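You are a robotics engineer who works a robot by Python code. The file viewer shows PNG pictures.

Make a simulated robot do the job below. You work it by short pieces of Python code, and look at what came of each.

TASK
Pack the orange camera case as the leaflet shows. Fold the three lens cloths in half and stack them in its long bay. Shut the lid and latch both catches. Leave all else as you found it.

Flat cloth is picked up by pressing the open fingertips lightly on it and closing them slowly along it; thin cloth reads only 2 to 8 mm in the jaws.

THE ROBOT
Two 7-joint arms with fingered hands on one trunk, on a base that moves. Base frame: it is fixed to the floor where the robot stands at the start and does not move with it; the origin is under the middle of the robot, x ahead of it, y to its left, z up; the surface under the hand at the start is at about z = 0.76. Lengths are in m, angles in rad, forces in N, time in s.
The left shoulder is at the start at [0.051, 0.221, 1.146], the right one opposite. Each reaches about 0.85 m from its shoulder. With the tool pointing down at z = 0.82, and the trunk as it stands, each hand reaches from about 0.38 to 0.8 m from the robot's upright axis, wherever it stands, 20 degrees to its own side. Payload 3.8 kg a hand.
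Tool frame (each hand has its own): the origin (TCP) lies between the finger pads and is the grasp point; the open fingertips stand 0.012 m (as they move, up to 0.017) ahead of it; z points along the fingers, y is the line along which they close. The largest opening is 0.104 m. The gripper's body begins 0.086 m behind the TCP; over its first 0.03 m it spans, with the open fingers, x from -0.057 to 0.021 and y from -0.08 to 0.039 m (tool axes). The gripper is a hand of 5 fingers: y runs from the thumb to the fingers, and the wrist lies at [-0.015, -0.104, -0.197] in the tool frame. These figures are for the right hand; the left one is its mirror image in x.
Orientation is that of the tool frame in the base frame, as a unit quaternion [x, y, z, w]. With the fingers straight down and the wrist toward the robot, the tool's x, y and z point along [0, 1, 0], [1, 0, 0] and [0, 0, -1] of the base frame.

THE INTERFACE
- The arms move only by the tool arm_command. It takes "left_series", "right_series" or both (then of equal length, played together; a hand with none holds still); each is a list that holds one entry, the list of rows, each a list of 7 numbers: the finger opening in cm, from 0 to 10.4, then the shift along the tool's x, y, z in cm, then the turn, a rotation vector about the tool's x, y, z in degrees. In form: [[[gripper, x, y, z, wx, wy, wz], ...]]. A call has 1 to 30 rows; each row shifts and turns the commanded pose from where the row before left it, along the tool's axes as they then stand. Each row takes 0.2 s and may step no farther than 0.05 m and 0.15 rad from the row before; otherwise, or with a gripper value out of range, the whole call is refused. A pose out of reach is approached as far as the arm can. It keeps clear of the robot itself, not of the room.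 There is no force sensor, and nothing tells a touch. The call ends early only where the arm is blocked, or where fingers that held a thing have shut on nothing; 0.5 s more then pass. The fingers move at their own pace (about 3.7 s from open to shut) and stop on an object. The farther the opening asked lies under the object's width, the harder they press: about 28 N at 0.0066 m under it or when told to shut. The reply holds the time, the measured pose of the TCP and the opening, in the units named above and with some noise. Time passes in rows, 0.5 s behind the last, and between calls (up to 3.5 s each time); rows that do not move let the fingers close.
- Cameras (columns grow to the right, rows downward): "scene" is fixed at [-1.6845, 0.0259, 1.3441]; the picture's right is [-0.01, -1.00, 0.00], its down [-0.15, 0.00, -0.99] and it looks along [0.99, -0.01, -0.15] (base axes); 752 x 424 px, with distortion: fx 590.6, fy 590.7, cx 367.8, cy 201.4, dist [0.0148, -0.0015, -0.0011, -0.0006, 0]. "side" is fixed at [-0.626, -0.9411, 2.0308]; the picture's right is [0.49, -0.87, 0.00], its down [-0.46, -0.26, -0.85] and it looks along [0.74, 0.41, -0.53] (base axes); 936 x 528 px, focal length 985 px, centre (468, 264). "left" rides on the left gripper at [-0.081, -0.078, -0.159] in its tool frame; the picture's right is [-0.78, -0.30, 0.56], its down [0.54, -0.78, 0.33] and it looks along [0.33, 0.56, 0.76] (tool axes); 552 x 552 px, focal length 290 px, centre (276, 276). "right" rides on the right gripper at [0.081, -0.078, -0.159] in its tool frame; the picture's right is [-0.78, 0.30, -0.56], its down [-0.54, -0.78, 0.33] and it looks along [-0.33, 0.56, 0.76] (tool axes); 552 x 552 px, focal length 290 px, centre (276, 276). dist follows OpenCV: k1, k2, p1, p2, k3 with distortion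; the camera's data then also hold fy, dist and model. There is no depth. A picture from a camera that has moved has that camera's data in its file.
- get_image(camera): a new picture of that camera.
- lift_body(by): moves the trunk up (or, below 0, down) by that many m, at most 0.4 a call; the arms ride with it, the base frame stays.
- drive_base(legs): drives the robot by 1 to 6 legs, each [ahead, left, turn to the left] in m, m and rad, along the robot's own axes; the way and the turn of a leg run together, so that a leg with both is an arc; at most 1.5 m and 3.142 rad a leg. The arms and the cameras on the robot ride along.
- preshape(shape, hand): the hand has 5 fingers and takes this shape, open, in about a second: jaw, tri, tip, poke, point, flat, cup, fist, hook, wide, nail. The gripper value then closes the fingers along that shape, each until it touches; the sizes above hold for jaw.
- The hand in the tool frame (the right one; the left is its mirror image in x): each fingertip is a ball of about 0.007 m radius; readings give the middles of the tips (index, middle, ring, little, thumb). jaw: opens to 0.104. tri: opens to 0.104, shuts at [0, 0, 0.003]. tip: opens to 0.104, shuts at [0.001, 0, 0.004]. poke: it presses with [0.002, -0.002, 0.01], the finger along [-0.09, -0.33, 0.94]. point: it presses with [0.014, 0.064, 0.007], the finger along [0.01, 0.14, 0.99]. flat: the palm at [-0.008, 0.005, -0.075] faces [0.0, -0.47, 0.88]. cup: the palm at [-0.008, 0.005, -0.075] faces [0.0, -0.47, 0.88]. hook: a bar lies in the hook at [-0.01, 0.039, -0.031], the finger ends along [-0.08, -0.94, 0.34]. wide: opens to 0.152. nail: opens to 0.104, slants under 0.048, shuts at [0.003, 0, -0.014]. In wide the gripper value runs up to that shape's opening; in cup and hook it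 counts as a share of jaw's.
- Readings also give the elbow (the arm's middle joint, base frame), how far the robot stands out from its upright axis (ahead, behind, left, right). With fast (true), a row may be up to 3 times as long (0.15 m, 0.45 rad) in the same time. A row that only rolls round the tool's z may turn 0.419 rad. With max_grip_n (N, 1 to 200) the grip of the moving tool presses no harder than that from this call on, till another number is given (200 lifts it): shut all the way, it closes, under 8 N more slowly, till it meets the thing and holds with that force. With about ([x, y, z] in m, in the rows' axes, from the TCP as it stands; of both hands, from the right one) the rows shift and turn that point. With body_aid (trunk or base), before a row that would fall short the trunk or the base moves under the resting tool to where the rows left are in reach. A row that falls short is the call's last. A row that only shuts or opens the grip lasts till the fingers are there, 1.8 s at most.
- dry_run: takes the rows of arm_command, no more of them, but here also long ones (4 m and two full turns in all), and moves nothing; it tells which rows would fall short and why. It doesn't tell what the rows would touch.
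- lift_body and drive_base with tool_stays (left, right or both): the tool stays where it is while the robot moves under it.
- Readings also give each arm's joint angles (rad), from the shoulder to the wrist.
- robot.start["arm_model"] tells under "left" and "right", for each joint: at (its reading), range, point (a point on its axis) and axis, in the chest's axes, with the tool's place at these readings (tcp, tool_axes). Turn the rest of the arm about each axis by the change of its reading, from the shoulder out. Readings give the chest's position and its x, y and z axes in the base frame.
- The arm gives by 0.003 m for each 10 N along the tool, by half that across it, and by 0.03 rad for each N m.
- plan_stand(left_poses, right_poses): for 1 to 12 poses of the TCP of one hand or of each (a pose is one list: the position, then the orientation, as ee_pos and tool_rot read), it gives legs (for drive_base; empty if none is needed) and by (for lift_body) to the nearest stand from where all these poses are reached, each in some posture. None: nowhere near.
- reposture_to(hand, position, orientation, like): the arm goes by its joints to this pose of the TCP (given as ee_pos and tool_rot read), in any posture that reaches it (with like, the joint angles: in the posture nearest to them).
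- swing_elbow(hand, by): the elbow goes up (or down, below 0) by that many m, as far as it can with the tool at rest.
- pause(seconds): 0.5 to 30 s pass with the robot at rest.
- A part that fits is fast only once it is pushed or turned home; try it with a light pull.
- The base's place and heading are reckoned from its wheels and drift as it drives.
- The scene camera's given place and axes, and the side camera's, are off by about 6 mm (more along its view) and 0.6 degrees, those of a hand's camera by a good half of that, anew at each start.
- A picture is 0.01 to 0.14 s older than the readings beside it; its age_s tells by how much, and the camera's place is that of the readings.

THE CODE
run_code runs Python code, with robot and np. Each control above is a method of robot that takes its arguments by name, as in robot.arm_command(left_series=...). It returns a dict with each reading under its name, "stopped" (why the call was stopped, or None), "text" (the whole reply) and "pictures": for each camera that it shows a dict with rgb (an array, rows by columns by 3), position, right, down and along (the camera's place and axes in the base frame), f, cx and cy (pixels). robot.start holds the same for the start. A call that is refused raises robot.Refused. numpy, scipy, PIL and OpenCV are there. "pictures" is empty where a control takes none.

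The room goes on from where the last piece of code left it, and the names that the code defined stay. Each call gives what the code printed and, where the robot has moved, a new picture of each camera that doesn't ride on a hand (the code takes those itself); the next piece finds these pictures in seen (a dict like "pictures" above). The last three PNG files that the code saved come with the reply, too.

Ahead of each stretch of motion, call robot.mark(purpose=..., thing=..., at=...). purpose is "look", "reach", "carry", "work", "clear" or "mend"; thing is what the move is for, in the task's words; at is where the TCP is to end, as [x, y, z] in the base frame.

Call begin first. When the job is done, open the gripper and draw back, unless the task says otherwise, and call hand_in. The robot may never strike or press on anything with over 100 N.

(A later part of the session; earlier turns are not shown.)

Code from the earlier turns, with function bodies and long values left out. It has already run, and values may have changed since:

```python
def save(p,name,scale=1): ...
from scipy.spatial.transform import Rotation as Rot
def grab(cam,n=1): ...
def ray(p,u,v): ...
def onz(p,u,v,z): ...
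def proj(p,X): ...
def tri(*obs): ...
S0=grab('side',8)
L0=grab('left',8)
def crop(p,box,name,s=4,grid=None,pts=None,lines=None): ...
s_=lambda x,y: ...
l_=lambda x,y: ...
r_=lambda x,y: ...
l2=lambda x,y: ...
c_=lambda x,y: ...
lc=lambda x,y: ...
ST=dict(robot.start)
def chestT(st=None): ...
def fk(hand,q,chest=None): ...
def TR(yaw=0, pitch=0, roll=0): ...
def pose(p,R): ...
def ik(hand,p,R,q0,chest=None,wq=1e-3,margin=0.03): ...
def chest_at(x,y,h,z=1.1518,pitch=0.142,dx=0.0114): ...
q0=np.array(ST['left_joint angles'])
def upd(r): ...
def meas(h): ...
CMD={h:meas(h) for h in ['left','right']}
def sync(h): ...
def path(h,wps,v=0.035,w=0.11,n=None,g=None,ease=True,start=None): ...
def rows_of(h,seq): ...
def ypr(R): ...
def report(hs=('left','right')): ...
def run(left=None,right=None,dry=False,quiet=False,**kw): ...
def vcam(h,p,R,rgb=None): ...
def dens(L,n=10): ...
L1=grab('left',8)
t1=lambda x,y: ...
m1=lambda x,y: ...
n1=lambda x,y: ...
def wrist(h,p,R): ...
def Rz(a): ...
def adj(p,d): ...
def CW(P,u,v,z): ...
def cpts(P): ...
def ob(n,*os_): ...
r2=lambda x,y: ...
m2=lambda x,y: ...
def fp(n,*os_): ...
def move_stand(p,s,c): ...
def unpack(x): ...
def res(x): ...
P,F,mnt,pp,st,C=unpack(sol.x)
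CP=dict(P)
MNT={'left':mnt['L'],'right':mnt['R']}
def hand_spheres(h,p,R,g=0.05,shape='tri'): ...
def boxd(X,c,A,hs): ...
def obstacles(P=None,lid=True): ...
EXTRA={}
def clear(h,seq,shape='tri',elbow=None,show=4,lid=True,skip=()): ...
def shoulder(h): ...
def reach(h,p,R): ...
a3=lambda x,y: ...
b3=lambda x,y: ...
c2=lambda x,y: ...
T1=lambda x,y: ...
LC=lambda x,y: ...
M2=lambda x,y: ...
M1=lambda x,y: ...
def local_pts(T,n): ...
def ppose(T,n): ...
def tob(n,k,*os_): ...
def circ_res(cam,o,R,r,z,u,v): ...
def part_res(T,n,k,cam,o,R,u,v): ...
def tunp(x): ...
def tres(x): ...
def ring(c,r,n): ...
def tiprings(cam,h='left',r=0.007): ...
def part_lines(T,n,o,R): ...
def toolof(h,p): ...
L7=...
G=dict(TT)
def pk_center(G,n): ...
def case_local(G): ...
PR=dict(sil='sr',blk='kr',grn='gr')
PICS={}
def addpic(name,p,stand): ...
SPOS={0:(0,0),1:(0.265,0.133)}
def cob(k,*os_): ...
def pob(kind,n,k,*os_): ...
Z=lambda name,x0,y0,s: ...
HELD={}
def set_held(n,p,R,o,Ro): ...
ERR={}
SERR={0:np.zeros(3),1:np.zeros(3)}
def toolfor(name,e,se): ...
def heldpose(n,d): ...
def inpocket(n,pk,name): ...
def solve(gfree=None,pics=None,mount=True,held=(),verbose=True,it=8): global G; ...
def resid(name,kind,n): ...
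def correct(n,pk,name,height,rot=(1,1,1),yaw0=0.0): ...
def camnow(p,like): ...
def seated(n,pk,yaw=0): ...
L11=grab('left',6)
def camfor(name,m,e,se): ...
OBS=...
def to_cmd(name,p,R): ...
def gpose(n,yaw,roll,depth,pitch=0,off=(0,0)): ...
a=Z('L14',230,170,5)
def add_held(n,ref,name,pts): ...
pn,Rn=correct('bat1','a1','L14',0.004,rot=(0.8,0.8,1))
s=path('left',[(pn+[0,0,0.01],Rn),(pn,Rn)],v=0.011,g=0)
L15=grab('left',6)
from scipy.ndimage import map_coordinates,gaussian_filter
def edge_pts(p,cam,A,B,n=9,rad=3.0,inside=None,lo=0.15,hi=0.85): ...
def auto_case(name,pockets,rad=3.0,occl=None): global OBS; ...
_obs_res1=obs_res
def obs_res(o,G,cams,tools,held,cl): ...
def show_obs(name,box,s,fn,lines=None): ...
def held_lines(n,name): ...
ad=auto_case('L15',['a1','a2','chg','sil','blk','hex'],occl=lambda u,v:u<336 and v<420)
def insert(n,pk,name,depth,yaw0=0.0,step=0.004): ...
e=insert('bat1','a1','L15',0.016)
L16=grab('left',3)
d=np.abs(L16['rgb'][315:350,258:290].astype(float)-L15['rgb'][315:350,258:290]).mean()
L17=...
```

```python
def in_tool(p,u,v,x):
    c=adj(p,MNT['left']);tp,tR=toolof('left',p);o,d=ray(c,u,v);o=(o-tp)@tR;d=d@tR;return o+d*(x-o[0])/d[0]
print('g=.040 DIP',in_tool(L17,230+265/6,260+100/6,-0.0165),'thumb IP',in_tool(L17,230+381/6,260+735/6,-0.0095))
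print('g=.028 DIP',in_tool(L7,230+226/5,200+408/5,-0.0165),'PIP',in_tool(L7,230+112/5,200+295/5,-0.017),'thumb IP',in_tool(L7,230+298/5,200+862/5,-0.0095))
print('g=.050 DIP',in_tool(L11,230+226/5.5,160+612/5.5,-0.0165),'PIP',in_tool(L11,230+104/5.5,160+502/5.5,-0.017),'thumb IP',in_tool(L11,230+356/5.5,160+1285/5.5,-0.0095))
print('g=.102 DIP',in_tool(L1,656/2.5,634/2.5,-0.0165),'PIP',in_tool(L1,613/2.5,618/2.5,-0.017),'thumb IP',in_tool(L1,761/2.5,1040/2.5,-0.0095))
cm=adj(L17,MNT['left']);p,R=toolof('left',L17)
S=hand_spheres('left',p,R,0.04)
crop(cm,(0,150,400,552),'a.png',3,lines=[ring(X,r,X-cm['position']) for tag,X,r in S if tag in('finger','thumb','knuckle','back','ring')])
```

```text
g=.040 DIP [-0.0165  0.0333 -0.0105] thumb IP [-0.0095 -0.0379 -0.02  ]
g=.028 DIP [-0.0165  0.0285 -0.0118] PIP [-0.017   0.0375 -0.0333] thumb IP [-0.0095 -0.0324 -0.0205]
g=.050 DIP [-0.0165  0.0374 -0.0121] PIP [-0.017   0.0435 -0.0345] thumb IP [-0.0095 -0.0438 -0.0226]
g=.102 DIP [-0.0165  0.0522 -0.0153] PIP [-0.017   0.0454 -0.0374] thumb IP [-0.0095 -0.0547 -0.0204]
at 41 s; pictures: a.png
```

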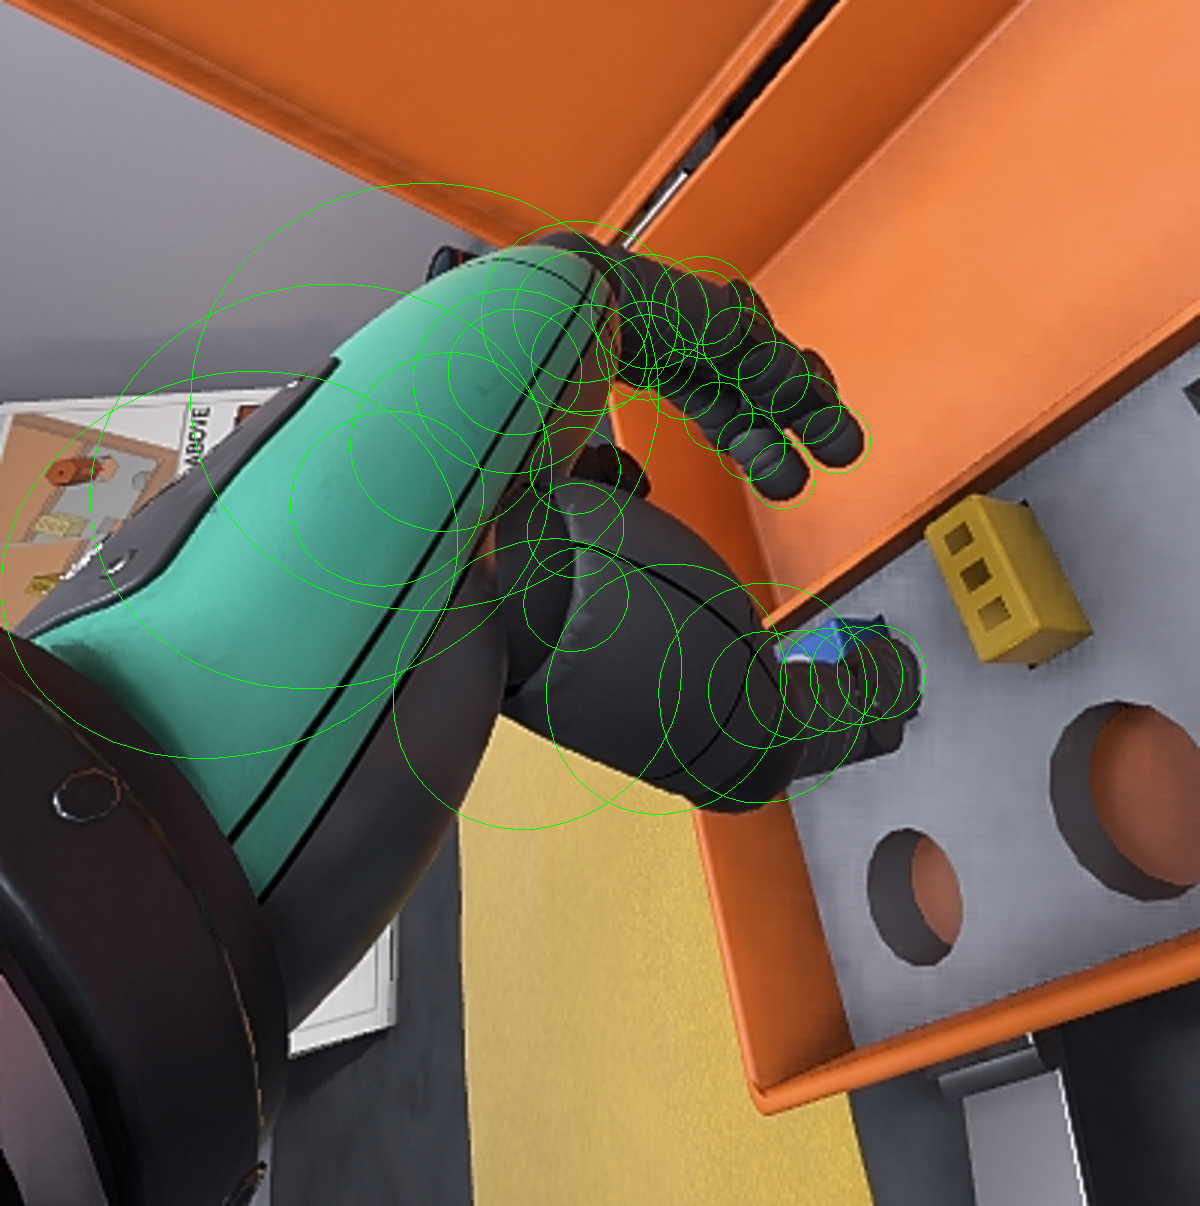

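```python
def hand_spheres(h,p,R,g=0.05,shape='tri'):
    s=1 if h=='left' else -1;S=[];p=np.array(p)
    def cap(a,b,r,n,tag,r2=None):
        for t in np.linspace(0,1,n): q=np.array(a)*(1-t)+np.array(b)*t; S.append((tag,p+R@(q*[s,1,1]),r if r2 is None else r+(r2-r)*t))
    cap((-0.085,-0.088,-0.172),(-0.085,-0.088,-0.172),0.03,1,'cam');cap((-0.085,-0.088,-0.172),(-0.02,-0.11,-0.185),0.012,4,'bracket')
    cap((0.015,-0.1044,-0.1973),(0.015,-0.1044,-0.1973),0.06,1,'wrist')
    cap((0.015,-0.071,-0.153),(0.017,-0.03,-0.11),0.042,3,'palm');cap((0.0,0.0,-0.1),(0.035,0.0,-0.1),0.026,3,'back');cap((-0.008,0.027,-0.075),(0.045,0.02,-0.075),0.014,4,'knuckle')
    yd=min(g/2+0.0135,0.04+0.24*(g/2));yp=min(g/2+0.022,0.046)
    for x in ([-0.0088,0.009] if shape=='tri' else [-0.005] if shape=='tip' else [-0.006,0.011,0.028,0.043]):
        dz=0 if x<0.02 else -0.004 if x<0.035 else -0.017
        cap((x,0.027,-0.075),(x,yp,-0.034+dz),0.0095,4,'finger');cap((x,yp,-0.034+dz),(x,yd,-0.0115+dz),0.0095,4,'finger',0.0085);cap((x,yd,-0.0115+dz),(x,g/2+0.007,0.004+dz),0.0085,4,'finger',0.007)
    if shape!='jaw': cap((0.025,-0.007,-0.056),(0.028,0.025,-0.045),0.009,3,'ring');cap((0.037,-0.008,-0.061),(0.043,0.02,-0.05),0.009,3,'little')
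    yi=min(g/2+0.018,0.056);ym=min(g/2+0.022,0.05)
    cap((0,-0.035,-0.09),(0,-ym,-0.055),0.018,3,'thumb');cap((0,-ym,-0.055),(0,-yi,-0.021),0.013,4,'thumb',0.0095);cap((0,-yi,-0.021),(0,-g/2-0.007,0.003),0.0095,5,'thumb',0.0075)
    return S
CP.update({k:G[k] for k in ['cx','cy','ca','zt','D','W','H','du','dh']})
def seatbox(n,pk):
    k='bat' if n.startswith('bat') else n;h=G[k+'_h'] if k!='grn' else 0.053
    hs=[G[k+'_l']/2,G[k+'_w']/2] if k in('blue','bat','chg') else [G[k+'_r']*0.93]*2
    return (CW(G,*(pk_center(G,pk)*[1,1,0]+[0,0,G['fl']+h/2])),Rz(G['ca']),np.array(hs+[h/2]))
EXTRA.update(blue=seatbox('blue','blue'),bat1=seatbox('bat1','a1'))
def ppose_pk(n,pk,yaw,roll,depth,lift):
    k='bat' if n.startswith('bat') else n;R=TR(G['ca']+yaw,0,roll)
    h=G[k+'_h'] if k!='grn' else G['ball_h']
    return CW(G,*(pk_center(G,pk)*[1,1,0]+[0,0,G['fl']+h-depth+lift]))-R@np.array([0,0,0.0035]),R
def mind(p,R,g,O,shape='tri'):
    S=hand_spheres('left',p,R,g,shape);return min((boxd(X,*o)-r,k,tag) for k,o in O.items() for tag,X,r in S)
O=obstacles();O.update(EXTRA);O.pop('leaf');O.pop('pole');O.pop('wall');O.pop('bench')
for n,pk,g,depth,opts in [('bat2','a2',0.019,0.009,[(-90,0),(-90,10)]),('hex','hex',0.0326,0.007,[(0,0),(-60,0),(-120,0),(-180,0)]),('sil','sil',0.04,0.008,[(-90,0),(-110,0),(-70,0),(-90,-10)]),('blk','blk',0.03,0.008,[(-90,0),(-105,0),(-120,0),(-70,0)]),('grn','grn',0.015,0.001,[(-90,0),(-110,0),(-60,0)]),('chg','chg',0.036,0.008,[(-90,0),(-90,-10),(-90,-20)])]:
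    for yaw,roll in opts:
        for lift in np.arange(0.002,0.03,0.002):
            d=mind(*ppose_pk(n,pk,yaw,roll,depth,lift),g+0.005,O)
            if d[0]>0.001: break
        print(n,yaw,roll,'release height',round(lift,3),d[1:],round(d[0],4))
    O[n]=seatbox(n,pk)
O=obstacles()
for n,g,opts in [('bat2',0.03,[(-96,0),(-96,10)]),('hex',0.044,[(-98,0),(-98,5),(-98,-8),(-158,0)]),('sil',0.052,[(-35,0),(-50,0),(-35,-10),(-20,-15)]),('blk',0.042,[(-20,0),(-40,0),(-10,0)]),('chg',0.046,[(-59,0),(-59,-10),(-59,-15),(-59,-20),(-149,0),(-149,20)])]:
    for yaw,roll in opts:
        p,R=gpose(n,yaw,roll,0.008);d=min(mind(p+[0,0,z],R,g,{k:O[k] for k in['lid','wall']}) for z in[0,0.03,0.06]);print(n,yaw,roll,d,'wrist',wrist('left',p,R))
```

```text
bat2 -90 0 release height 0.002 ('div', 'finger') 0.013
bat2 -90 10 release height 0.002 ('div', 'finger') 0.0135
hex 0 0 release height 0.012 ('div', 'finger') 0.0016
hex -60 0 release height 0.022 ('wR', 'finger') 0.0012
hex -120 0 release height 0.022 ('wR', 'finger') 0.0011
hex -180 0 release height 0.012 ('div', 'thumb') 0.0021
sil -90 0 release height 0.002 ('wF', 'finger') 0.0086
sil -110 0 release height 0.028 ('wF', 'finger') 0.001
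sil -70 0 release height 0.002 ('wF', 'thumb') 0.0029
sil -90 -10 release height 0.002 ('wF', 'finger') 0.0104
blk -90 0 release height 0.012 ('wL', 'thumb') 0.0014
blk -105 0 release height 0.01 ('wL', 'thumb') 0.0012
blk -120 0 release height 0.022 ('wF', 'finger') 0.0012
blk -70 0 release height 0.01 ('wL', 'thumb') 0.0018
grn -90 0 release height 0.002 ('wR', 'finger') 0.0056
grn -110 0 release height 0.002 ('wF', 'finger') 0.0019
grn -60 0 release height 0.002 ('wR', 'finger') 0.0044
chg -90 0 release height 0.002 ('wF', 'finger') 0.0084
chg -90 -10 release height 0.002 ('wF', 'finger') 0.0104
chg -90 -20 release height 0.002 ('wF', 'finger') 0.0108
bat2 -96 0 (np.float64(0.01089354716762669), 'lid', 'back') wrist [0.9903 0.4511 0.9999]
bat2 -96 10 (np.float64(-0.002894872126108672), 'lid', 'back') wrist [0.9554 0.4548 0.9994]
hex -98 0 (np.float64(0.026447674832654366), 'lid', 'cam') wrist [1.0149 0.3959 0.9917]
hex -98 5 (np.float64(0.01940581232131649), 'lid', 'palm') wrist [0.9975 0.3984 0.9922]
hex -98 -8 (np.float64(0.025533675149015778), 'lid', 'cam') wrist [1.0425 0.3921 0.9877]
hex -158 0 (np.float64(-0.02201456546804842), 'wall', 'wrist') wrist [1.0881 0.32   0.9917]
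sil -35 0 (np.float64(0.011367024363004574), 'lid', 'cam') wrist [0.9815 0.4673 0.992 ]
sil -50 0 (np.float64(0.015609970062055873), 'wall', 'knuckle') wrist [1.0028 0.4848 0.992 ]
sil -35 -10 (np.float64(0.015597859001087911), 'wall', 'knuckle') wrist [1.0014 0.4957 0.9864]
sil -20 -15 (np.float64(0.016594723428227466), 'wall', 'finger') wrist [0.9831 0.4933 0.9814]
blk -20 0 (np.float64(0.04960593715102496), 'lid', 'cam') wrist [0.9441 0.5153 1.0019]
blk -40 0 (np.float64(0.04801120057409643), 'wall', 'knuckle') wrist [0.9667 0.5441 1.0019]
blk -10 0 (np.float64(0.03211626318697125), 'lid', 'cam') wrist [0.9369 0.4984 1.0019]
chg -59 0 (np.float64(-0.0031627140560493983), 'lid', 'cam') wrist [1.0081 0.4276 0.9889]
chg -59 -10 (np.float64(0.005631220382757025), 'wall', 'knuckle') wrist [1.0378 0.4455 0.9832]
chg -59 -15 (np.float64(0.0009626444205304962), 'wall', 'knuckle') wrist [1.0522 0.4541 0.9782]
chg -59 -20 (np.float64(-0.0033190441396031296), 'wall', 'knuckle') wrist [1.0662 0.4625 0.9717]
chg -149 0 (np.float64(-0.0745367320875532), 'wall', 'wrist') wrist [1.1463 0.3716 0.9889]
chg -149 20 (np.float64(-0.032740249729793364), 'wall', 'wrist') wrist [1.1104 0.4312 0.9818]
at 41 s; pictures: none, as the robot has not moved
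```

```python
def toC(X): return (np.array(X)-[G['cx'],G['cy'],G['zt']])@Rz(G['ca'])
def onv(cam,u,v,vv):
    o,d=ray(cam,u,v);o=toC(o);d=d@Rz(G['ca']);return o+d*(vv-o[1])/d[1]
def CF(n): return camfor(n,MNT['left'],ERR[n],SERR)
print('outer',[onv(CF('L3'),x/2.5,y/2.5,G['W']) for x,y in [(1211,1000),(1378,466),(1280,1064)]])
print('inner L7',[onv(CF('L7'),x/2.5,y/2.5,G['W']) for x,y in [(484,497),(158,0)]])
print('L1',[onv(CF('L1'),360+x/8,40+y/8,G['W']) for x,y in [(1303,0),(1352,720)]])
print({k:CP[k] for k in ['lu','lz','la','D','H']})
def vline(obs):
    A=[];b=[]
    for cam,u,v in obs:
        o,d=ray(cam,u,v);n=np.array([-d[1],d[0]]);n/=np.linalg.norm(n);A.append(n);b.append(n@o[:2])
    return np.linalg.lstsq(np.array(A),np.array(b),rcond=None)[0]
w=vline([(CF('L1'),300/2.5,112/2.5),(CF('L2'),130/2.5,597/2.5),(CF('L0'),10,161),(adj(S0,mnt['S']),211,60)]);print(w,toC([w[0],w[1],1]))
print('table back',toC(onz(CF('L3'),1000/2.5,417/2.5,G['zt'])),toC(onz(CF('L2'),1000/2.5,668/2.5,G['zt'])))
```

```text
outer [array([0.3084, 0.3071, 0.0653]), array([0.3407, 0.3071, 0.2134]), array([0.2926, 0.3071, 0.0688])]
inner L7 [array([0.2988, 0.3071, 0.0626]), array([0.3342, 0.3071, 0.238 ])]
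L1 [array([0.3358, 0.3071, 0.1446]), array([0.3108, 0.3071, 0.057 ])]
{'lu': np.float64(0.009980845512271162), 'lz': np.float64(0.004355652059476001), 'la': np.float64(12.257152223468495), 'D': np.float64(0.28482900621096624), 'H': np.float64(0.06106968206162267)}
[1.1782 0.8409] [0.5429 0.8378 0.2424]
table back [0.5396 0.1576 0.    ] [0.5376 0.4816 0.    ]
at 41 s; pictures: none, as the robot has not moved
```

```python
for z in [0.08,0.2,0.3]:
    pts=np.array([onz(L0,250+x/4,330+y/4,z) for x,y in [(1190,478),(1120,495),(1075,525),(1052,580),(1072,690),(1095,750),(1150,820)]])
    print(z,pts[:,:2].round(3).tolist(),np.hypot(pts[:,0],pts[:,1]).round(3))
_ob0=obstacles
def obstacles(P=None,lid=True):
    O=_ob0(P,lid);P=P or CP
    if lid:
        a=np.radians(12.3);B=Rz(P['ca'])@Rot.from_euler('y',a).as_matrix()
        O['lid']=(CW(P,0.3005,P['W']/2,0.067)+B@np.array([0,0,0.146]),B,np.array([0.009,P['W']/2+0.001,0.148]))
    return O
tasks={'bat2T':gpose('bat2',-96,0,0.008),'hexT':gpose('hex',-98,0,0.007),'silT':gpose('sil',-42,0,0.008),'blkT':gpose('blk',-30,0,0.008),'chgT':gpose('chg',-64,-3,0.008),
 'a2':ppose_pk('bat2','a2',-90,0,0.009,0.05),'hex':ppose_pk('hex','hex',-120,0,0.007,0.06),'sil':ppose_pk('sil','sil',-90,0,0.008,0.065),'blk':ppose_pk('blk','blk',-90,0,0.008,0.065),'grn':ppose_pk('grn','grn',-90,0,0.001,0.065),'chg':ppose_pk('chg','chg',-90,-3,0.008,0.065)}
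for stand in [(0.35,0.135,-25),(0.32,0.14,-35),(0.30,0.14,-45)]:
    ch=chest_at(*stand,z=1.2332,pitch=0.0626,dx=-0.0075);sh=fk('left',q0,ch)[2][1];print(stand,sh)
    for k,(p,R) in tasks.items():
        q,e=ik('left',p,R,np.array([0.4,0.7,0,1.6,0.3,-1.2,0.0]),ch,margin=0.05);el=fk('left',q,ch)[2][3]
        cd=min(np.hypot(X[0]-ch[0][0],X[1]-ch[0][1])-r for t,X,r in hand_spheres('left',p,R) if X[2]>0.98)
        print('  ',k,round(np.linalg.norm(wrist('left',p,R)-sh),3),round(e,4),q.round(2),el.round(2),'chest dist',round(cd,3))
```

```text
0.08 [[0.188, 0.159], [0.19, 0.198], [0.183, 0.23], [0.161, 0.261], [0.109, 0.286], [0.08, 0.294], [0.046, 0.288]] [0.246 0.275 0.294 0.306 0.306 0.304 0.292]
0.2 [[0.204, 0.165], [0.206, 0.2], [0.199, 0.229], [0.18, 0.255], [0.134, 0.278], [0.108, 0.285], [0.078, 0.28]] [0.263 0.287 0.303 0.312 0.309 0.305 0.291]
0.3 [[0.217, 0.171], [0.219, 0.202], [0.213, 0.227], [0.196, 0.251], [0.154, 0.272], [0.132, 0.277], [0.104, 0.273]] [0.276 0.298 0.312 0.318 0.312 0.307 0.292]
(0.35, 0.135, -25) [0.4725 0.3217 1.2309]
   bat2T 0.582 0.0 [ 0.52  0.61  0.19  0.92  1.08 -1.65 -1.7 ] [0.66 0.42 1.03] chest dist 0.658
   hexT 0.597 0.0 [ 0.68  0.52  0.11  0.77  0.99 -1.6  -1.73] [0.69 0.38 1.04] chest dist 0.659
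   silT 0.591 0.0 [ 0.55  0.61  0.25  0.83  0.92 -1.12 -1.  ] [0.67 0.42 1.04] chest dist 0.671
   blkT 0.573 0.0 [ 0.35  0.68  0.37  1.    0.93 -1.1  -0.82] [0.63 0.46 1.03] chest dist 0.65
   chgT 0.615 0.0001 [ 0.83  0.54  0.23  0.51  0.86 -1.29 -1.4 ] [0.71 0.38 1.07] chest dist 0.685
   a2 0.278 0.0 [-0.47  0.82 -0.03  2.41  1.07 -1.15 -0.71] [0.49 0.55 1.04] chest dist 0.237
   hex 0.337 0.0 [ 0.08  0.66 -0.45  2.19  1.16 -1.48 -0.99] [0.57 0.46 0.99] chest dist 0.265
   sil 0.235 0.0211 [-0.81  0.43  0.39  2.46  1.23 -1.41 -1.17] [0.36 0.52 1.04] chest dist 0.248
   blk 0.254 0.0073 [-0.81  0.17  0.7   2.46  1.29 -1.68 -1.41] [0.32 0.47 1.03] chest dist 0.312
   grn 0.243 0.0166 [ 0.04  0.97 -0.68  2.46  0.87 -1.06 -0.23] [0.59 0.52 1.05] chest dist 0.149
   chg 0.241 0.0168 [-0.58  0.87 -0.04  2.46  1.11 -1.1  -0.68] [0.49 0.56 1.06] chest dist 0.199
(0.32, 0.14, -35) [0.4731 0.3026 1.2309]
   bat2T 0.586 0.0 [ 0.39  0.72  0.38  0.89  1.12 -1.65 -1.74] [0.67 0.41 1.04] chest dist 0.682
   hexT 0.599 0.0 [ 0.58  0.66  0.27  0.74  1.03 -1.6  -1.76] [0.69 0.38 1.05] chest dist 0.685
   silT 0.596 0.0 [ 0.43  0.72  0.45  0.78  0.96 -1.12 -1.05] [0.67 0.41 1.04] chest dist 0.694
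   blkT 0.58 0.0 [ 0.21  0.74  0.62  0.94  0.95 -1.1  -0.87] [0.64 0.44 1.03] chest dist 0.673
   chgT 0.619 0.0001 [ 0.77  0.7   0.36  0.43  0.9  -1.28 -1.45] [0.72 0.37 1.08] chest dist 0.709
   a2 0.275 0.0 [-0.65  0.56  0.26  2.43  1.07 -1.26 -0.84] [0.45 0.51 1.03] chest dist 0.26
   hex 0.329 0.0 [-0.11  0.74 -0.2   2.22  1.23 -1.42 -1.  ] [0.58 0.47 1.01] chest dist 0.292
   sil 0.237 0.0188 [-0.87  0.21  0.58  2.46  1.25 -1.47 -1.25] [0.34 0.49 1.04] chest dist 0.264
   blk 0.262 0.0017 [-0.83  0.    0.87  2.46  1.31 -1.71 -1.46] [0.31 0.45 1.03] chest dist 0.324
   grn 0.234 0.0233 [-0.16  1.18 -0.45  2.46  0.97 -0.86 -0.17] [0.62 0.52 1.1 ] chest dist 0.175
   chg 0.238 0.0189 [-0.76  0.56  0.26  2.46  1.13 -1.25 -0.85] [0.44 0.53 1.04] chest dist 0.22
(0.3, 0.14, -45) [0.479  0.2735 1.2309]
   bat2T 0.589 0.0 [ 0.19  0.79  0.66  0.86  1.13 -1.67 -1.79] [0.67 0.4  1.04] chest dist 0.698
   hexT 0.599 0.0 [ 0.38  0.78  0.49  0.75  1.09 -1.61 -1.79] [0.69 0.36 1.05] chest dist 0.703
   silT 0.6 0.0 [ 0.25  0.81  0.72  0.73  1.   -1.13 -1.11] [0.68 0.39 1.05] chest dist 0.711
   blkT 0.587 0.0 [ 0.05  0.78  0.93  0.88  0.96 -1.13 -0.96] [0.65 0.42 1.04] chest dist 0.69
   chgT 0.62 0.0001 [ 0.61  0.86  0.54  0.38  0.97 -1.29 -1.5 ] [0.72 0.36 1.09] chest dist 0.727
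   a2 0.269 0.0 [-0.77  0.31  0.51  2.45  1.11 -1.34 -0.98] [0.42 0.48 1.03] chest dist 0.277
   hex 0.314 0.0 [-0.4   0.65  0.15  2.28  1.24 -1.46 -1.07] [0.55 0.45 1.01] chest dist 0.31
   sil 0.242 0.0157 [-0.91 -0.03  0.78  2.46  1.29 -1.54 -1.37] [0.32 0.44 1.05] chest dist 0.278
   blk 0.273 0.0 [-0.83 -0.16  1.07  2.43  1.35 -1.76 -1.54] [0.31 0.41 1.04] chest dist 0.336
   grn 0.22 0.0338 [-0.68  0.67  0.18  2.46  1.04 -1.14 -0.58] [0.52 0.5  1.04] chest dist 0.193
   chg 0.233 0.0223 [-0.87  0.28  0.49  2.46  1.19 -1.33 -1.02] [0.4  0.49 1.05] chest dist 0.236
at 41 s; pictures: none, as the robot has not moved
```

```python
g2,R2_=gpose('bat2',-96,-3,0.009)
robot.mark(purpose='reach',thing='second yellow battery',at=g2.tolist())
s=path('left',[((0.73,0.34,0.88),TR(-30,0,6)),((0.85,0.45,0.88),TR(-72,0,0))],v=0.04,w=0.13,g=3.0)
clear('left',s)
if run(s,dry=True):
    run(s)
    r=upd(robot.drive_base(legs=[[0.054,0.0285,-0.403]],tool_stays='left'));sync('right');report();print([l for l in r['text'].split('\n') if not l.startswith(('left_','right_'))])
    s=path('left',[((0.955,0.425,0.86),TR(-92,0,-3)),(g2+[0.002,0.012,0.035],R2_)],v=0.03,g=3.0)
    clear('left',s,elbow=(0.67,0.41,1.04));run(s,dry=True)
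    L18=grab('left',3);save(L18,'a.png',2)
```

```text
clear: [('bat1', np.float64(0.046), 'finger', 0), ('wL', np.float64(0.05), 'finger', 4), ('div', np.float64(0.056), 'finger', 0), ('blue', np.float64(0.058), 'thumb', 1)]
DRY 11 rows: every row is in reach
NOTE ["left joints allow a turn about the tool's z of: [0.698, -2.967]"]
left pos [0.8495 0.45   0.8805] ypr [-72.1   0.1  -0.2] err [-0.5  0.   0.5] [-0.1 -0.2  0.1] grip 0.0292 q [ 0.64  0.84 -0.29  1.09  1.48 -1.43 -1.28] elbow [0.503, 0.5309, 1.0791]
t 43.5 base [0.2647, 0.1327, -0.173] chest [0.2575, 0.1341, 1.2331] stopped None
left pos [0.8492 0.4516 0.8808] ypr [-72.1   0.    0.1] err [-0.8  1.6  0.8] [-0.   0.1  0.1] grip 0.0292 q [-0.01  1.1   0.14  1.41  1.69 -1.28 -1.21] elbow [0.5029, 0.576, 1.0991]
right pos [ 0.6784 -0.213   1.1399] ypr [-19.7  20.   -0.2] err [0. 0. 0.] [0. 0. 0.] grip 0.1037 q [ 0.68  0.77 -0.31  2.36  0.53 -1.66  0.71] elbow [0.317, -0.3148, 1.0708]
t 47.4 base [0.2954, 0.1385, -0.34] chest [0.2836, 0.1424, 1.2331] stopped stopped in leg 1: the robot was blocked (the scanner: something stands in the base's way); the commanded pose is now the measured one
['time_s: 47.4', 'trunk travel left (down, up): [-0.304, 0.152]', 'robot x, y, heading: [0.2954, 0.1385, -0.34]', 'stands out: [0.55, 0.34, 0.63, 0.5]', 'chest position: [0.2836, 0.1424, 1.2331]', 'chest axes: [[0.9388, -0.3387, -0.0624], [0.3394, 0.9407, -0.0001], [0.0587, -0.0211, 0.9981]]', "stopped in leg 1: the robot was blocked (the scanner: something stands in the base's way); the commanded pose is now the measured one"]
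clear: [('lid', np.float64(0.034), 'back', 7), ('wall', np.float64(0.078), 'wrist', 7), ('wB', np.float64(0.083), 'finger', 7), ('wL', np.float64(0.083), 'finger', 7)]
DRY 8 rows: left hand would fall short: row 4, 5, 6 (row 4: the arm is stretched; short by 0.008 m and 0.017 rad; the last pose is in reach with the trunk moved by -0.15 m; with body_aid the robot looks for a place from which the rows are in reach)
left fingertips at the last pose, as now bent (base frame): [[0.954, 0.341, 0.834], [0.972, 0.34, 0.833], [0.994, 0.366, 0.891], [1.006, 0.366, 0.898], [0.968, 0.385, 0.835]]
at 47 s; pictures: scene, side, a.png
```

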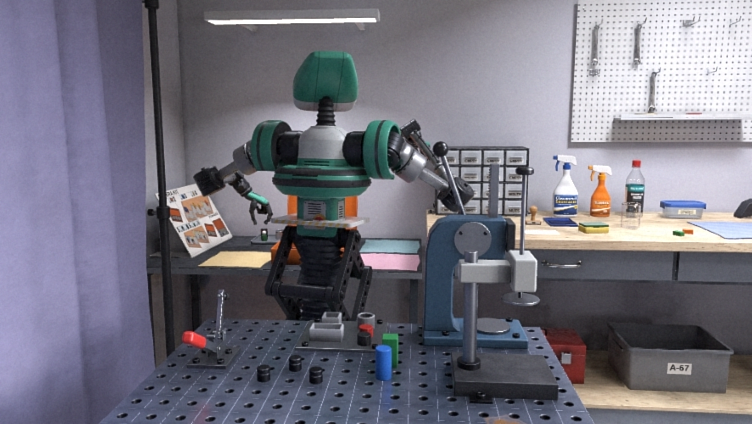

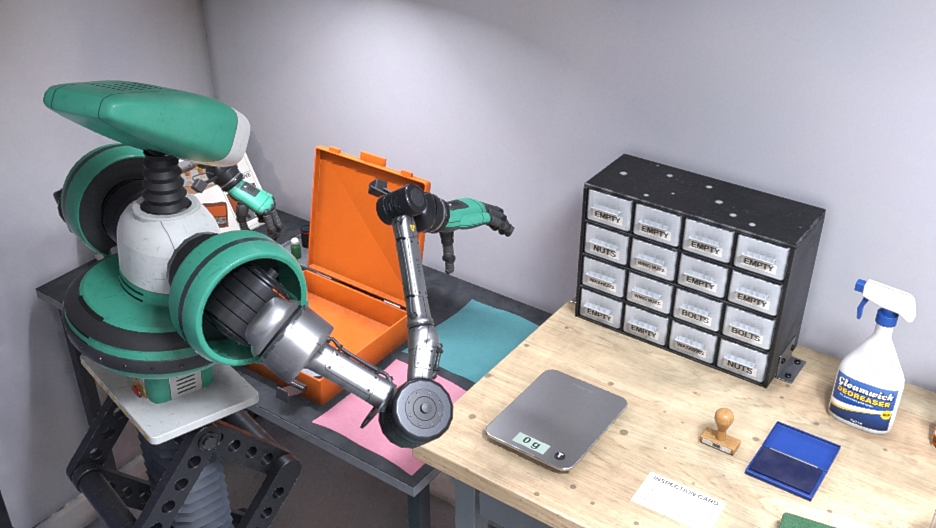

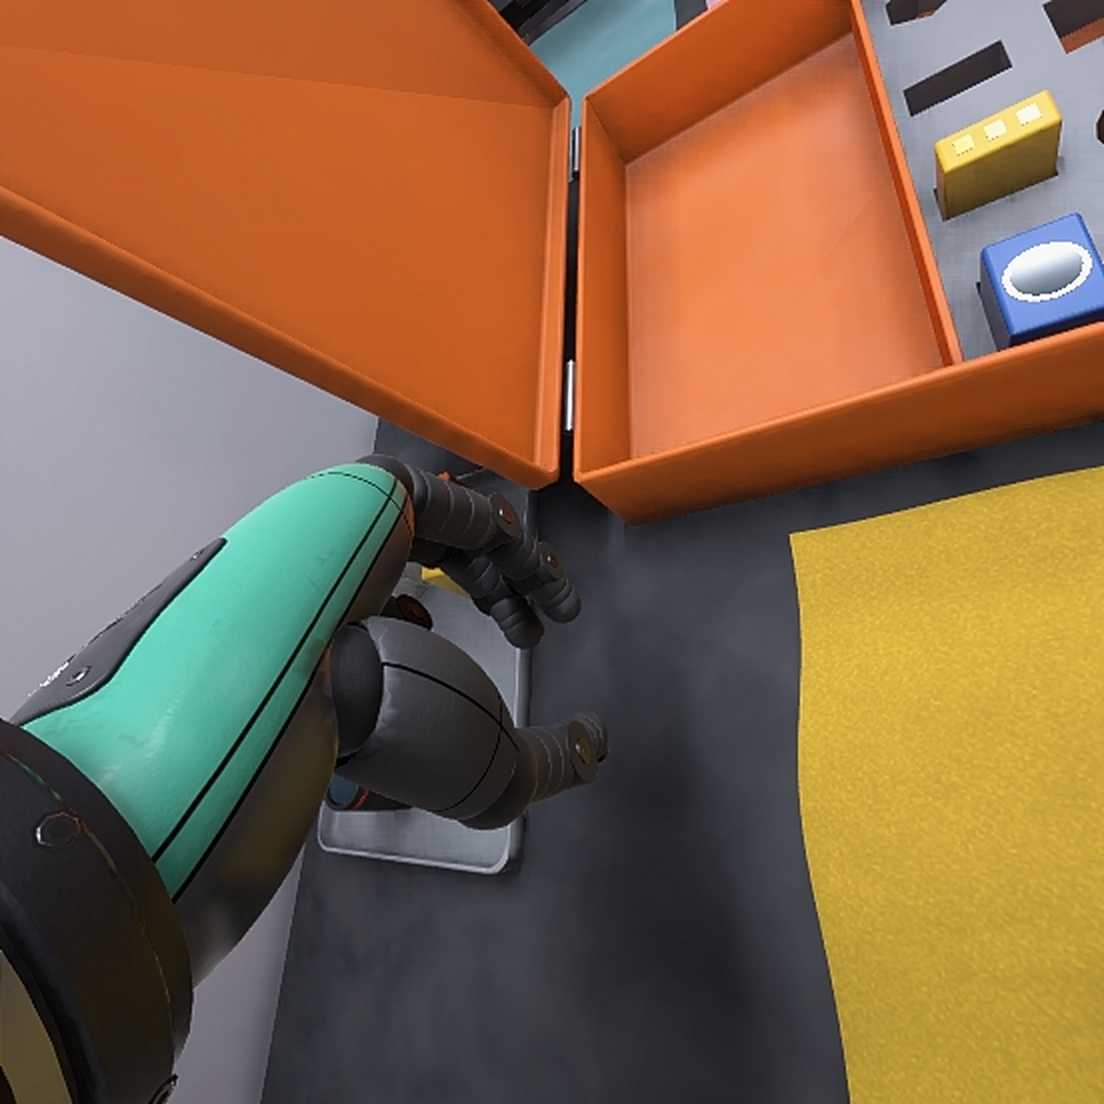

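```python
S2=grab('side',6);C2=grab('scene',6)
cS=adj(S2,mnt['S']);cC=adj(C2,mnt['C'])
edge=[CW(G,-0.066,v,z) for v,z in [(-0.26,0),(0.9,0)]];edge2=[e-[0,0,0.025] for e in edge]
crop(cS,(40,300,460,528),'a.png',3.6,grid=20,lines=[edge,edge2])
crop(cC,(240,200,400,330),'b.png',8,grid=20)
print(toC(onz(CF('L1'),458/2.5,1074/2.5,G['zt'])),toC(onz(CF('L0'),500,227,G['zt'])))
for pp in [[(1.0,0.395,0.80,-98)],[(0.965,0.349,0.80,-96)]]:
    r=robot.plan_stand(left_poses=[pose(p[:3],TR(p[3])) for p in pp]);print(r['text'])
r=robot.plan_stand(left_poses=[pose(*tasks[k]) for k in['bat2T','hexT','chgT']]);print(r['text'])
```

```text
[-0.0686  0.8338  0.    ] [-0.0676  0.0217  0.    ]
legs: [[0.0, 0.075, 0.0], [0.0, 0.0, -0.262]]
by: -0.2
legs: [[0.0, 0.075, 0.0]]
by: -0.2
legs: [[0.0, 0.075, 0.0], [0.0, 0.0, -0.262]]
by: -0.2
at 47 s; pictures: scene, side, a.png, b.png
```

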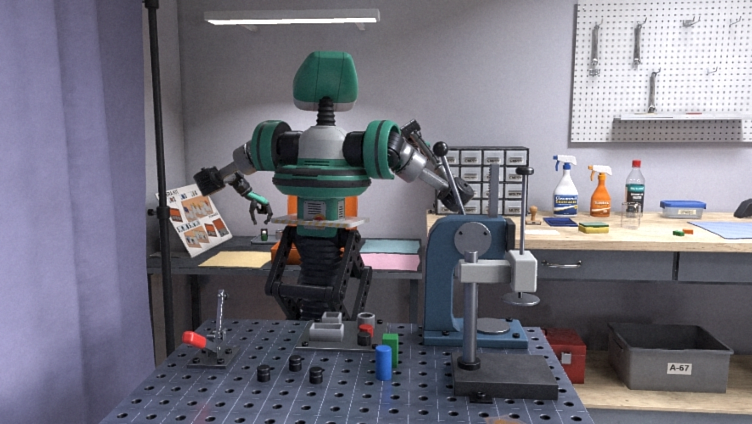

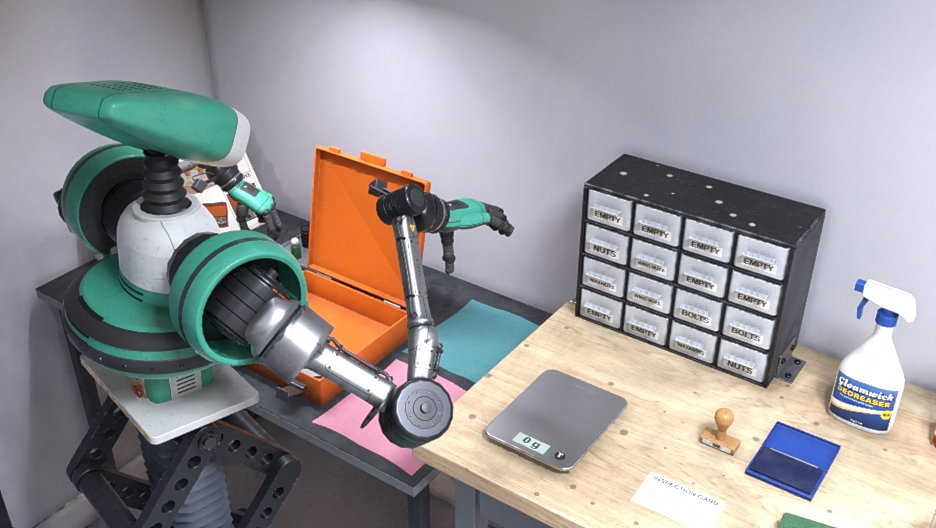

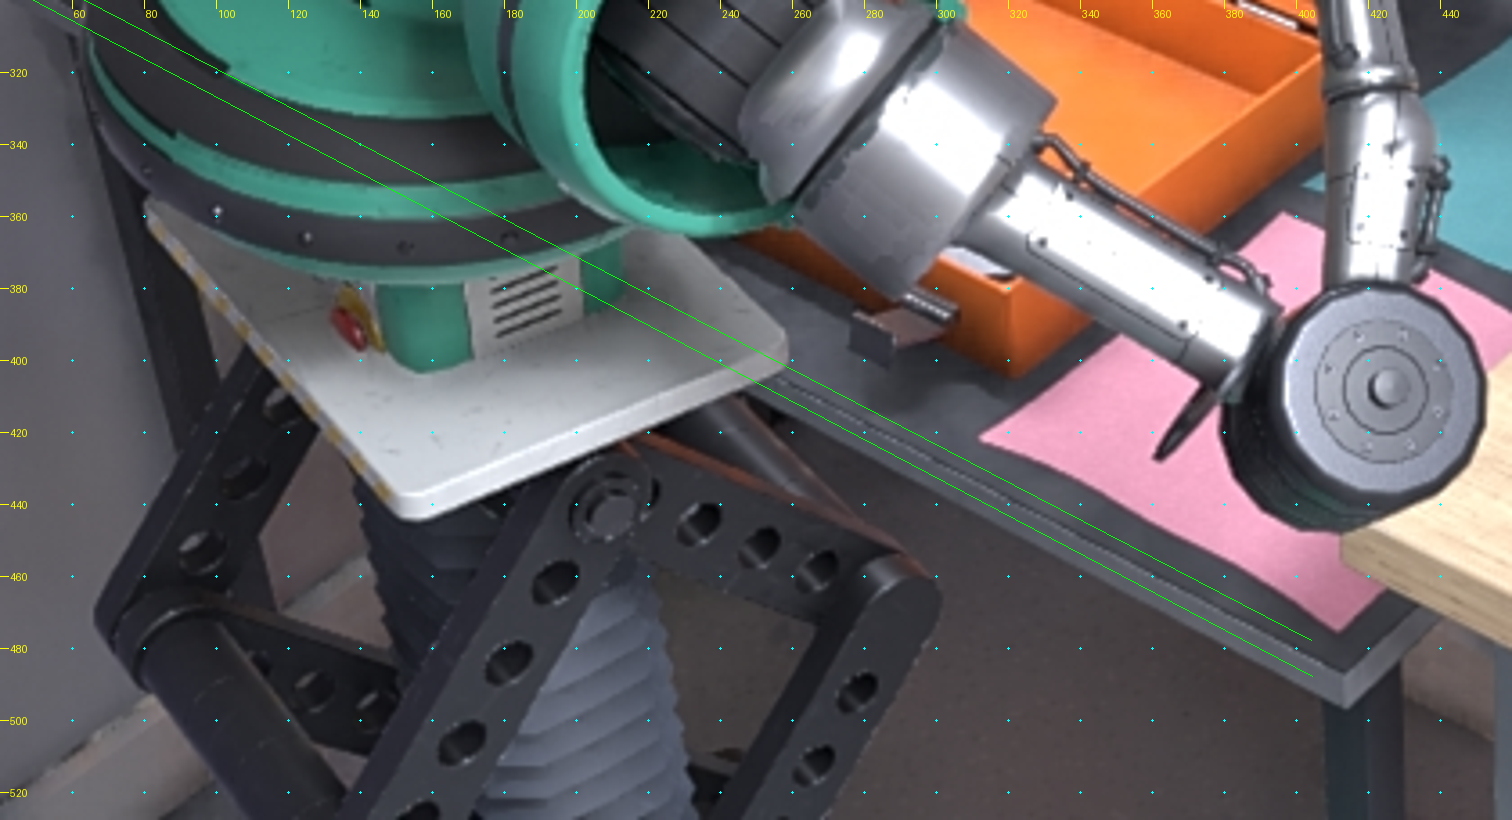

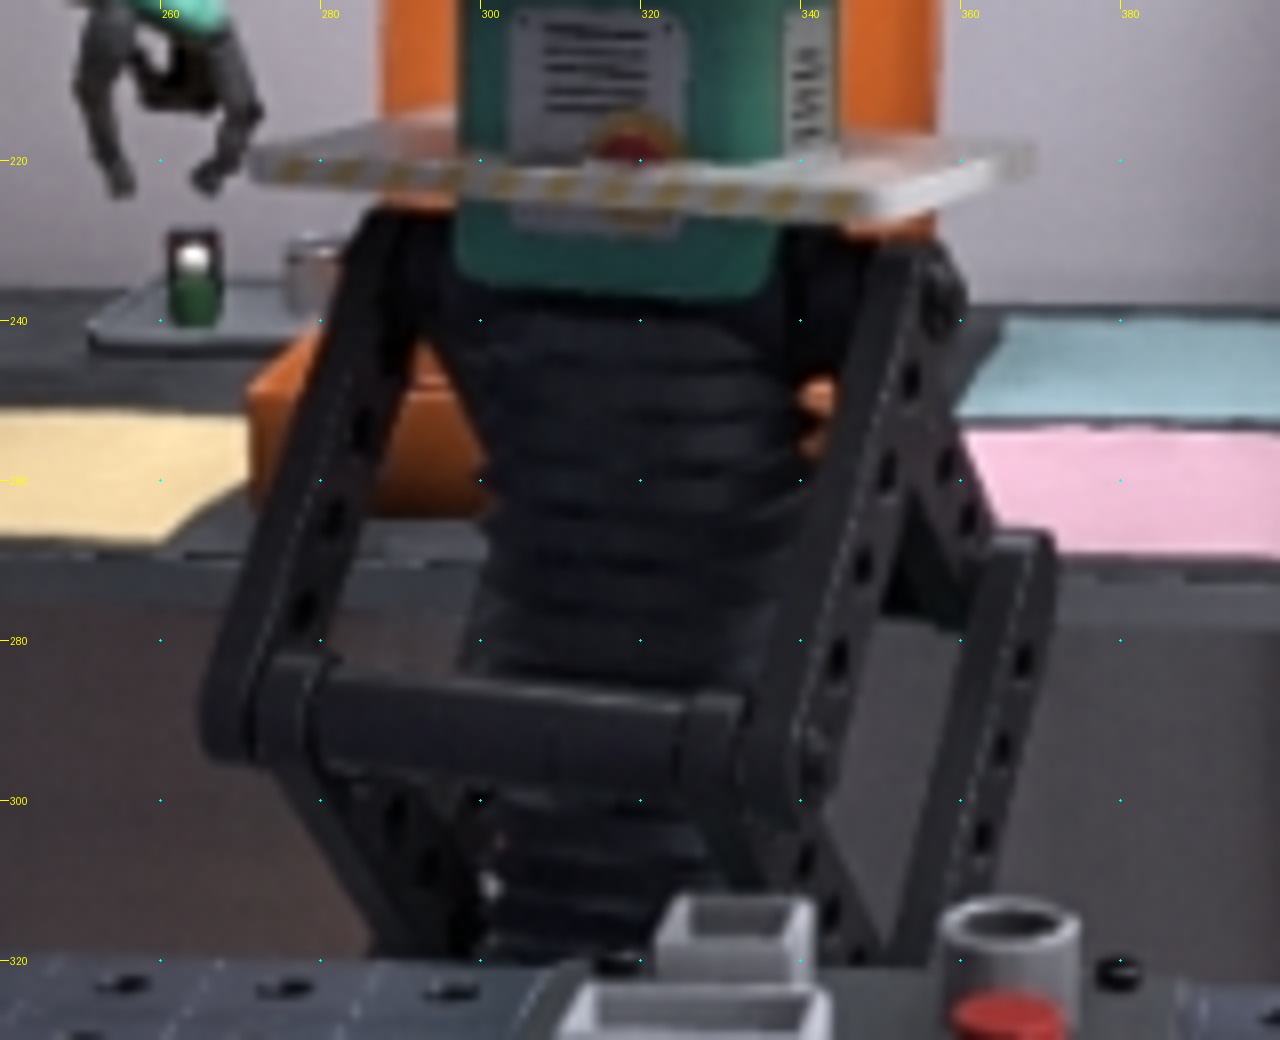

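```python
def toRobot(X,b=None):
    b=b or ST['robot x, y, heading'];return (np.array(X)-[b[0],b[1],0])@Rz(np.degrees(b[2]))
kn=tri((cS,291,468),(cC,368.7,271.9));top=tri((cS,40+612/3.6,300+502/3.6),(cC,240+937/8,200+292/8));bk=tri((cS,40+118/3.6,300+635/3.6),(cC,240+222/8,200+722/8))
pl=tri((cS,40+785/3.6,300+345/3.6),(cC,240+1033/8,200+146/8));pl2=tri((cS,40+405/3.6,300+493/3.6),(cC,240+872/8,200+191/8))
for n,v in dict(knee=kn,top=top,backleft=bk,platFR=pl,platBR=pl2).items(): print(n,v,toRobot(v[0]))
k=toRobot(kn[0]);b=ST['robot x, y, heading']
kl=np.array([b[0],b[1],0])+Rz(np.degrees(b[2]))@(k*[1,-1,1]);print('left knee in case frame',toC(kl),'right',toC(kn[0]))
print(toC(onz(cS,40+1343/3.6,300+678/3.6,G['zt'])),toC(onz(cS,40+900/3.6,300+444/3.6,G['zt'])))
```

```text
knee (array([ 0.3622, -0.0083,  0.781 ]), [0.0012, 0.0012]) [ 0.1119 -0.1161  0.781 ]
top (array([0.2265, 0.0322, 0.9388]), [0.001, 0.001]) [-0.0295 -0.1232  0.9388]
backleft (array([0.1551, 0.3201, 0.7796]), [0.0, 0.0]) [-0.1928  0.1244  0.7796]
platFR (array([ 0.3089, -0.008 ,  0.9859]), [0.0002, 0.0002]) [ 0.0616 -0.1336  0.9859]
platBR (array([0.1394, 0.0585, 0.9992]), [0.0009, 0.0009]) [-0.1204 -0.1274  0.9992]
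left knee in case frame [-0.1267  0.1346  0.0235] right [-0.1811 -0.0911  0.0235]
[-0.0772 -0.2892  0.    ] [-0.0768  0.0145  0.    ]
at 47 s; pictures: none, as the robot has not moved
```

```python
def knee_at(u,v,b,y=-0.116):
    o,d=ray(cS,u,v);o=toRobot(o,b);d=d@Rz(np.degrees(b[2]));return o+d*(y-o[1])/d[1]
bA=[0.2647,0.1327,-0.173]
print('trunk 0 outer',knee_at(308,484,bA),'centre',knee_at(297,489,bA),'top',knee_at(224,471,bA,-0.123))
print('trunk +.08 outer',knee_at(295,450,bA),'centre',knee_at(284,455,bA),'top',knee_at(215,432,bA,-0.123))
print('now outer',knee_at(301.5,465,ST['robot x, y, heading']))
b=ST['robot x, y, heading']
print('base u',toC([b[0],b[1],0]),'rel heading',np.degrees(b[2])-G['ca'])
```

```text
trunk 0 outer [ 0.1591 -0.116   0.7063] centre [ 0.1325 -0.116   0.7141] top [-0.0159 -0.123   0.8748]
trunk +.08 outer [ 0.1395 -0.116   0.8058] centre [ 0.114  -0.116   0.8122] top [-0.0192 -0.123   0.9628]
now outer [ 0.1342 -0.116   0.7729]
base u [-0.2627  0.048  -0.7576] rel heading -13.55467928550032
at 47 s; pictures: none, as the robot has not moved
```

```python
def leg_to(x,y,h):
    b=ST['robot x, y, heading'];dh=np.radians(h)-b[2];d=Rz(-np.degrees(b[2]+dh/2))@np.array([x-b[0],y-b[1],0])
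    k=1 if abs(dh)<1e-3 else (dh/2)/np.sin(dh/2)
    return [float(d[0]*k),float(d[1]*k),float(dh)]
robot.mark(purpose='reach',thing='second yellow battery',at=g2.tolist())
sync('left')
r=upd(robot.drive_base(legs=[leg_to(0.271,0.163,-31)],tool_stays='left'));sync('right');print(r['stopped'],r['robot x, y, heading'])
if not r['stopped']:
    r=upd(robot.lift_body(by=-0.08,tool_stays='left'));sync('right');sync('left');report()
    print({k:reach('left',*v) for k,v in tasks.items()})
    s=path('left',[((0.955,0.425,0.86),TR(-92,0,-3)),(g2+[0.002,0.012,0.035],R2_)],v=0.03,g=3.0)
    clear('left',s,elbow=(0.65,0.43,1.02));run(s,dry=True)
```

```text
None [0.2694, 0.1624, -0.548]
left pos [0.8489 0.4528 0.8818] ypr [-72.3   0.1   0.3] err [0. 0. 0.] [0. 0. 0.] grip 0.0292 q [-0.49  1.01  0.91  1.63  1.7  -1.46 -1.08] elbow [0.5059, 0.582, 1.0258]
right pos [ 0.5766 -0.2572  1.0605] ypr [-31.2  20.1  -0.1] err [0. 0. 0.] [0. 0. 0.] grip 0.1037 q [ 0.69  0.69 -0.22  2.44  0.49 -1.75  0.64] elbow [0.2288, -0.2819, 0.965]
t 51.6 base [0.2695, 0.1623, -0.548] chest [0.2795, 0.1572, 1.1519] stopped None
{'bat2T': 0.595, 'hexT': 0.611, 'silT': 0.603, 'blkT': 0.583, 'chgT': 0.629, 'a2': 0.273, 'hex': 0.341, 'sil': 0.221, 'blk': 0.244, 'grn': 0.234, 'chg': 0.228}
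clear: [('lid', np.float64(0.034), 'back', 7), ('wall', np.float64(0.078), 'wrist', 7), ('wB', np.float64(0.083), 'finger', 7), ('wL', np.float64(0.083), 'finger', 7)]
DRY 8 rows: every row is in reach
at 52 s; pictures: scene, side
```

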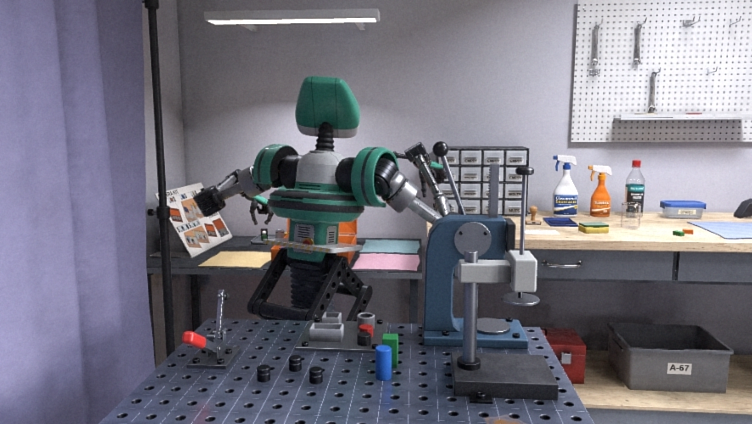

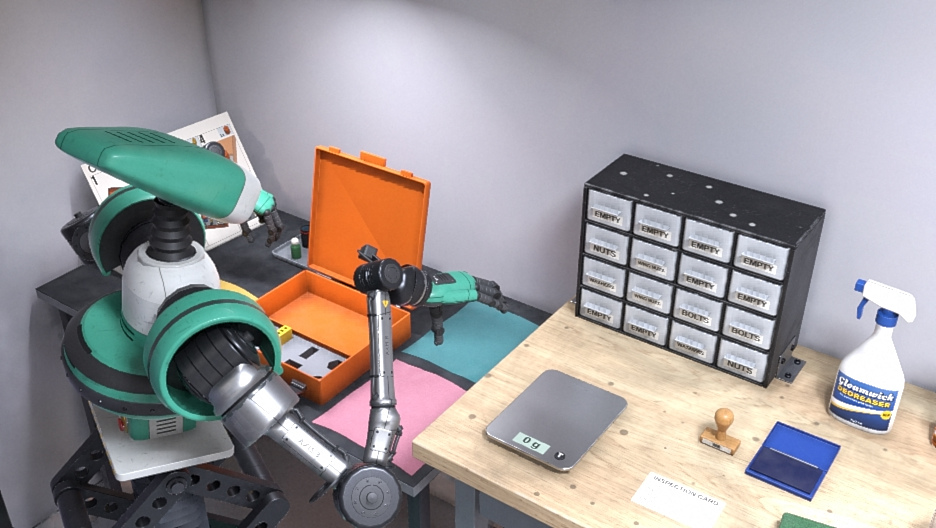

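```python
L19=grab('left',4);SPOS[2]=(0.2695,0.1623);SERR[2]=np.zeros(3);addpic('L19',L19,2);ERR['L19']=np.zeros(6)
cl=case_local(G);c=CF('L19')
pts=[CW(G,*cl[k]) for k in ['inBL','inBR','flBR','a2BL','a2FL','a2BR','a2FR','a1BL','a1FL']]
crop(c,(250,0,552,300),'a.png',4.5,grid=20,pts=pts,lines=seated('bat1','a1')[:1]+seated('blue','blue')[:1])
```

```text
at 52 s; pictures: a.png
```

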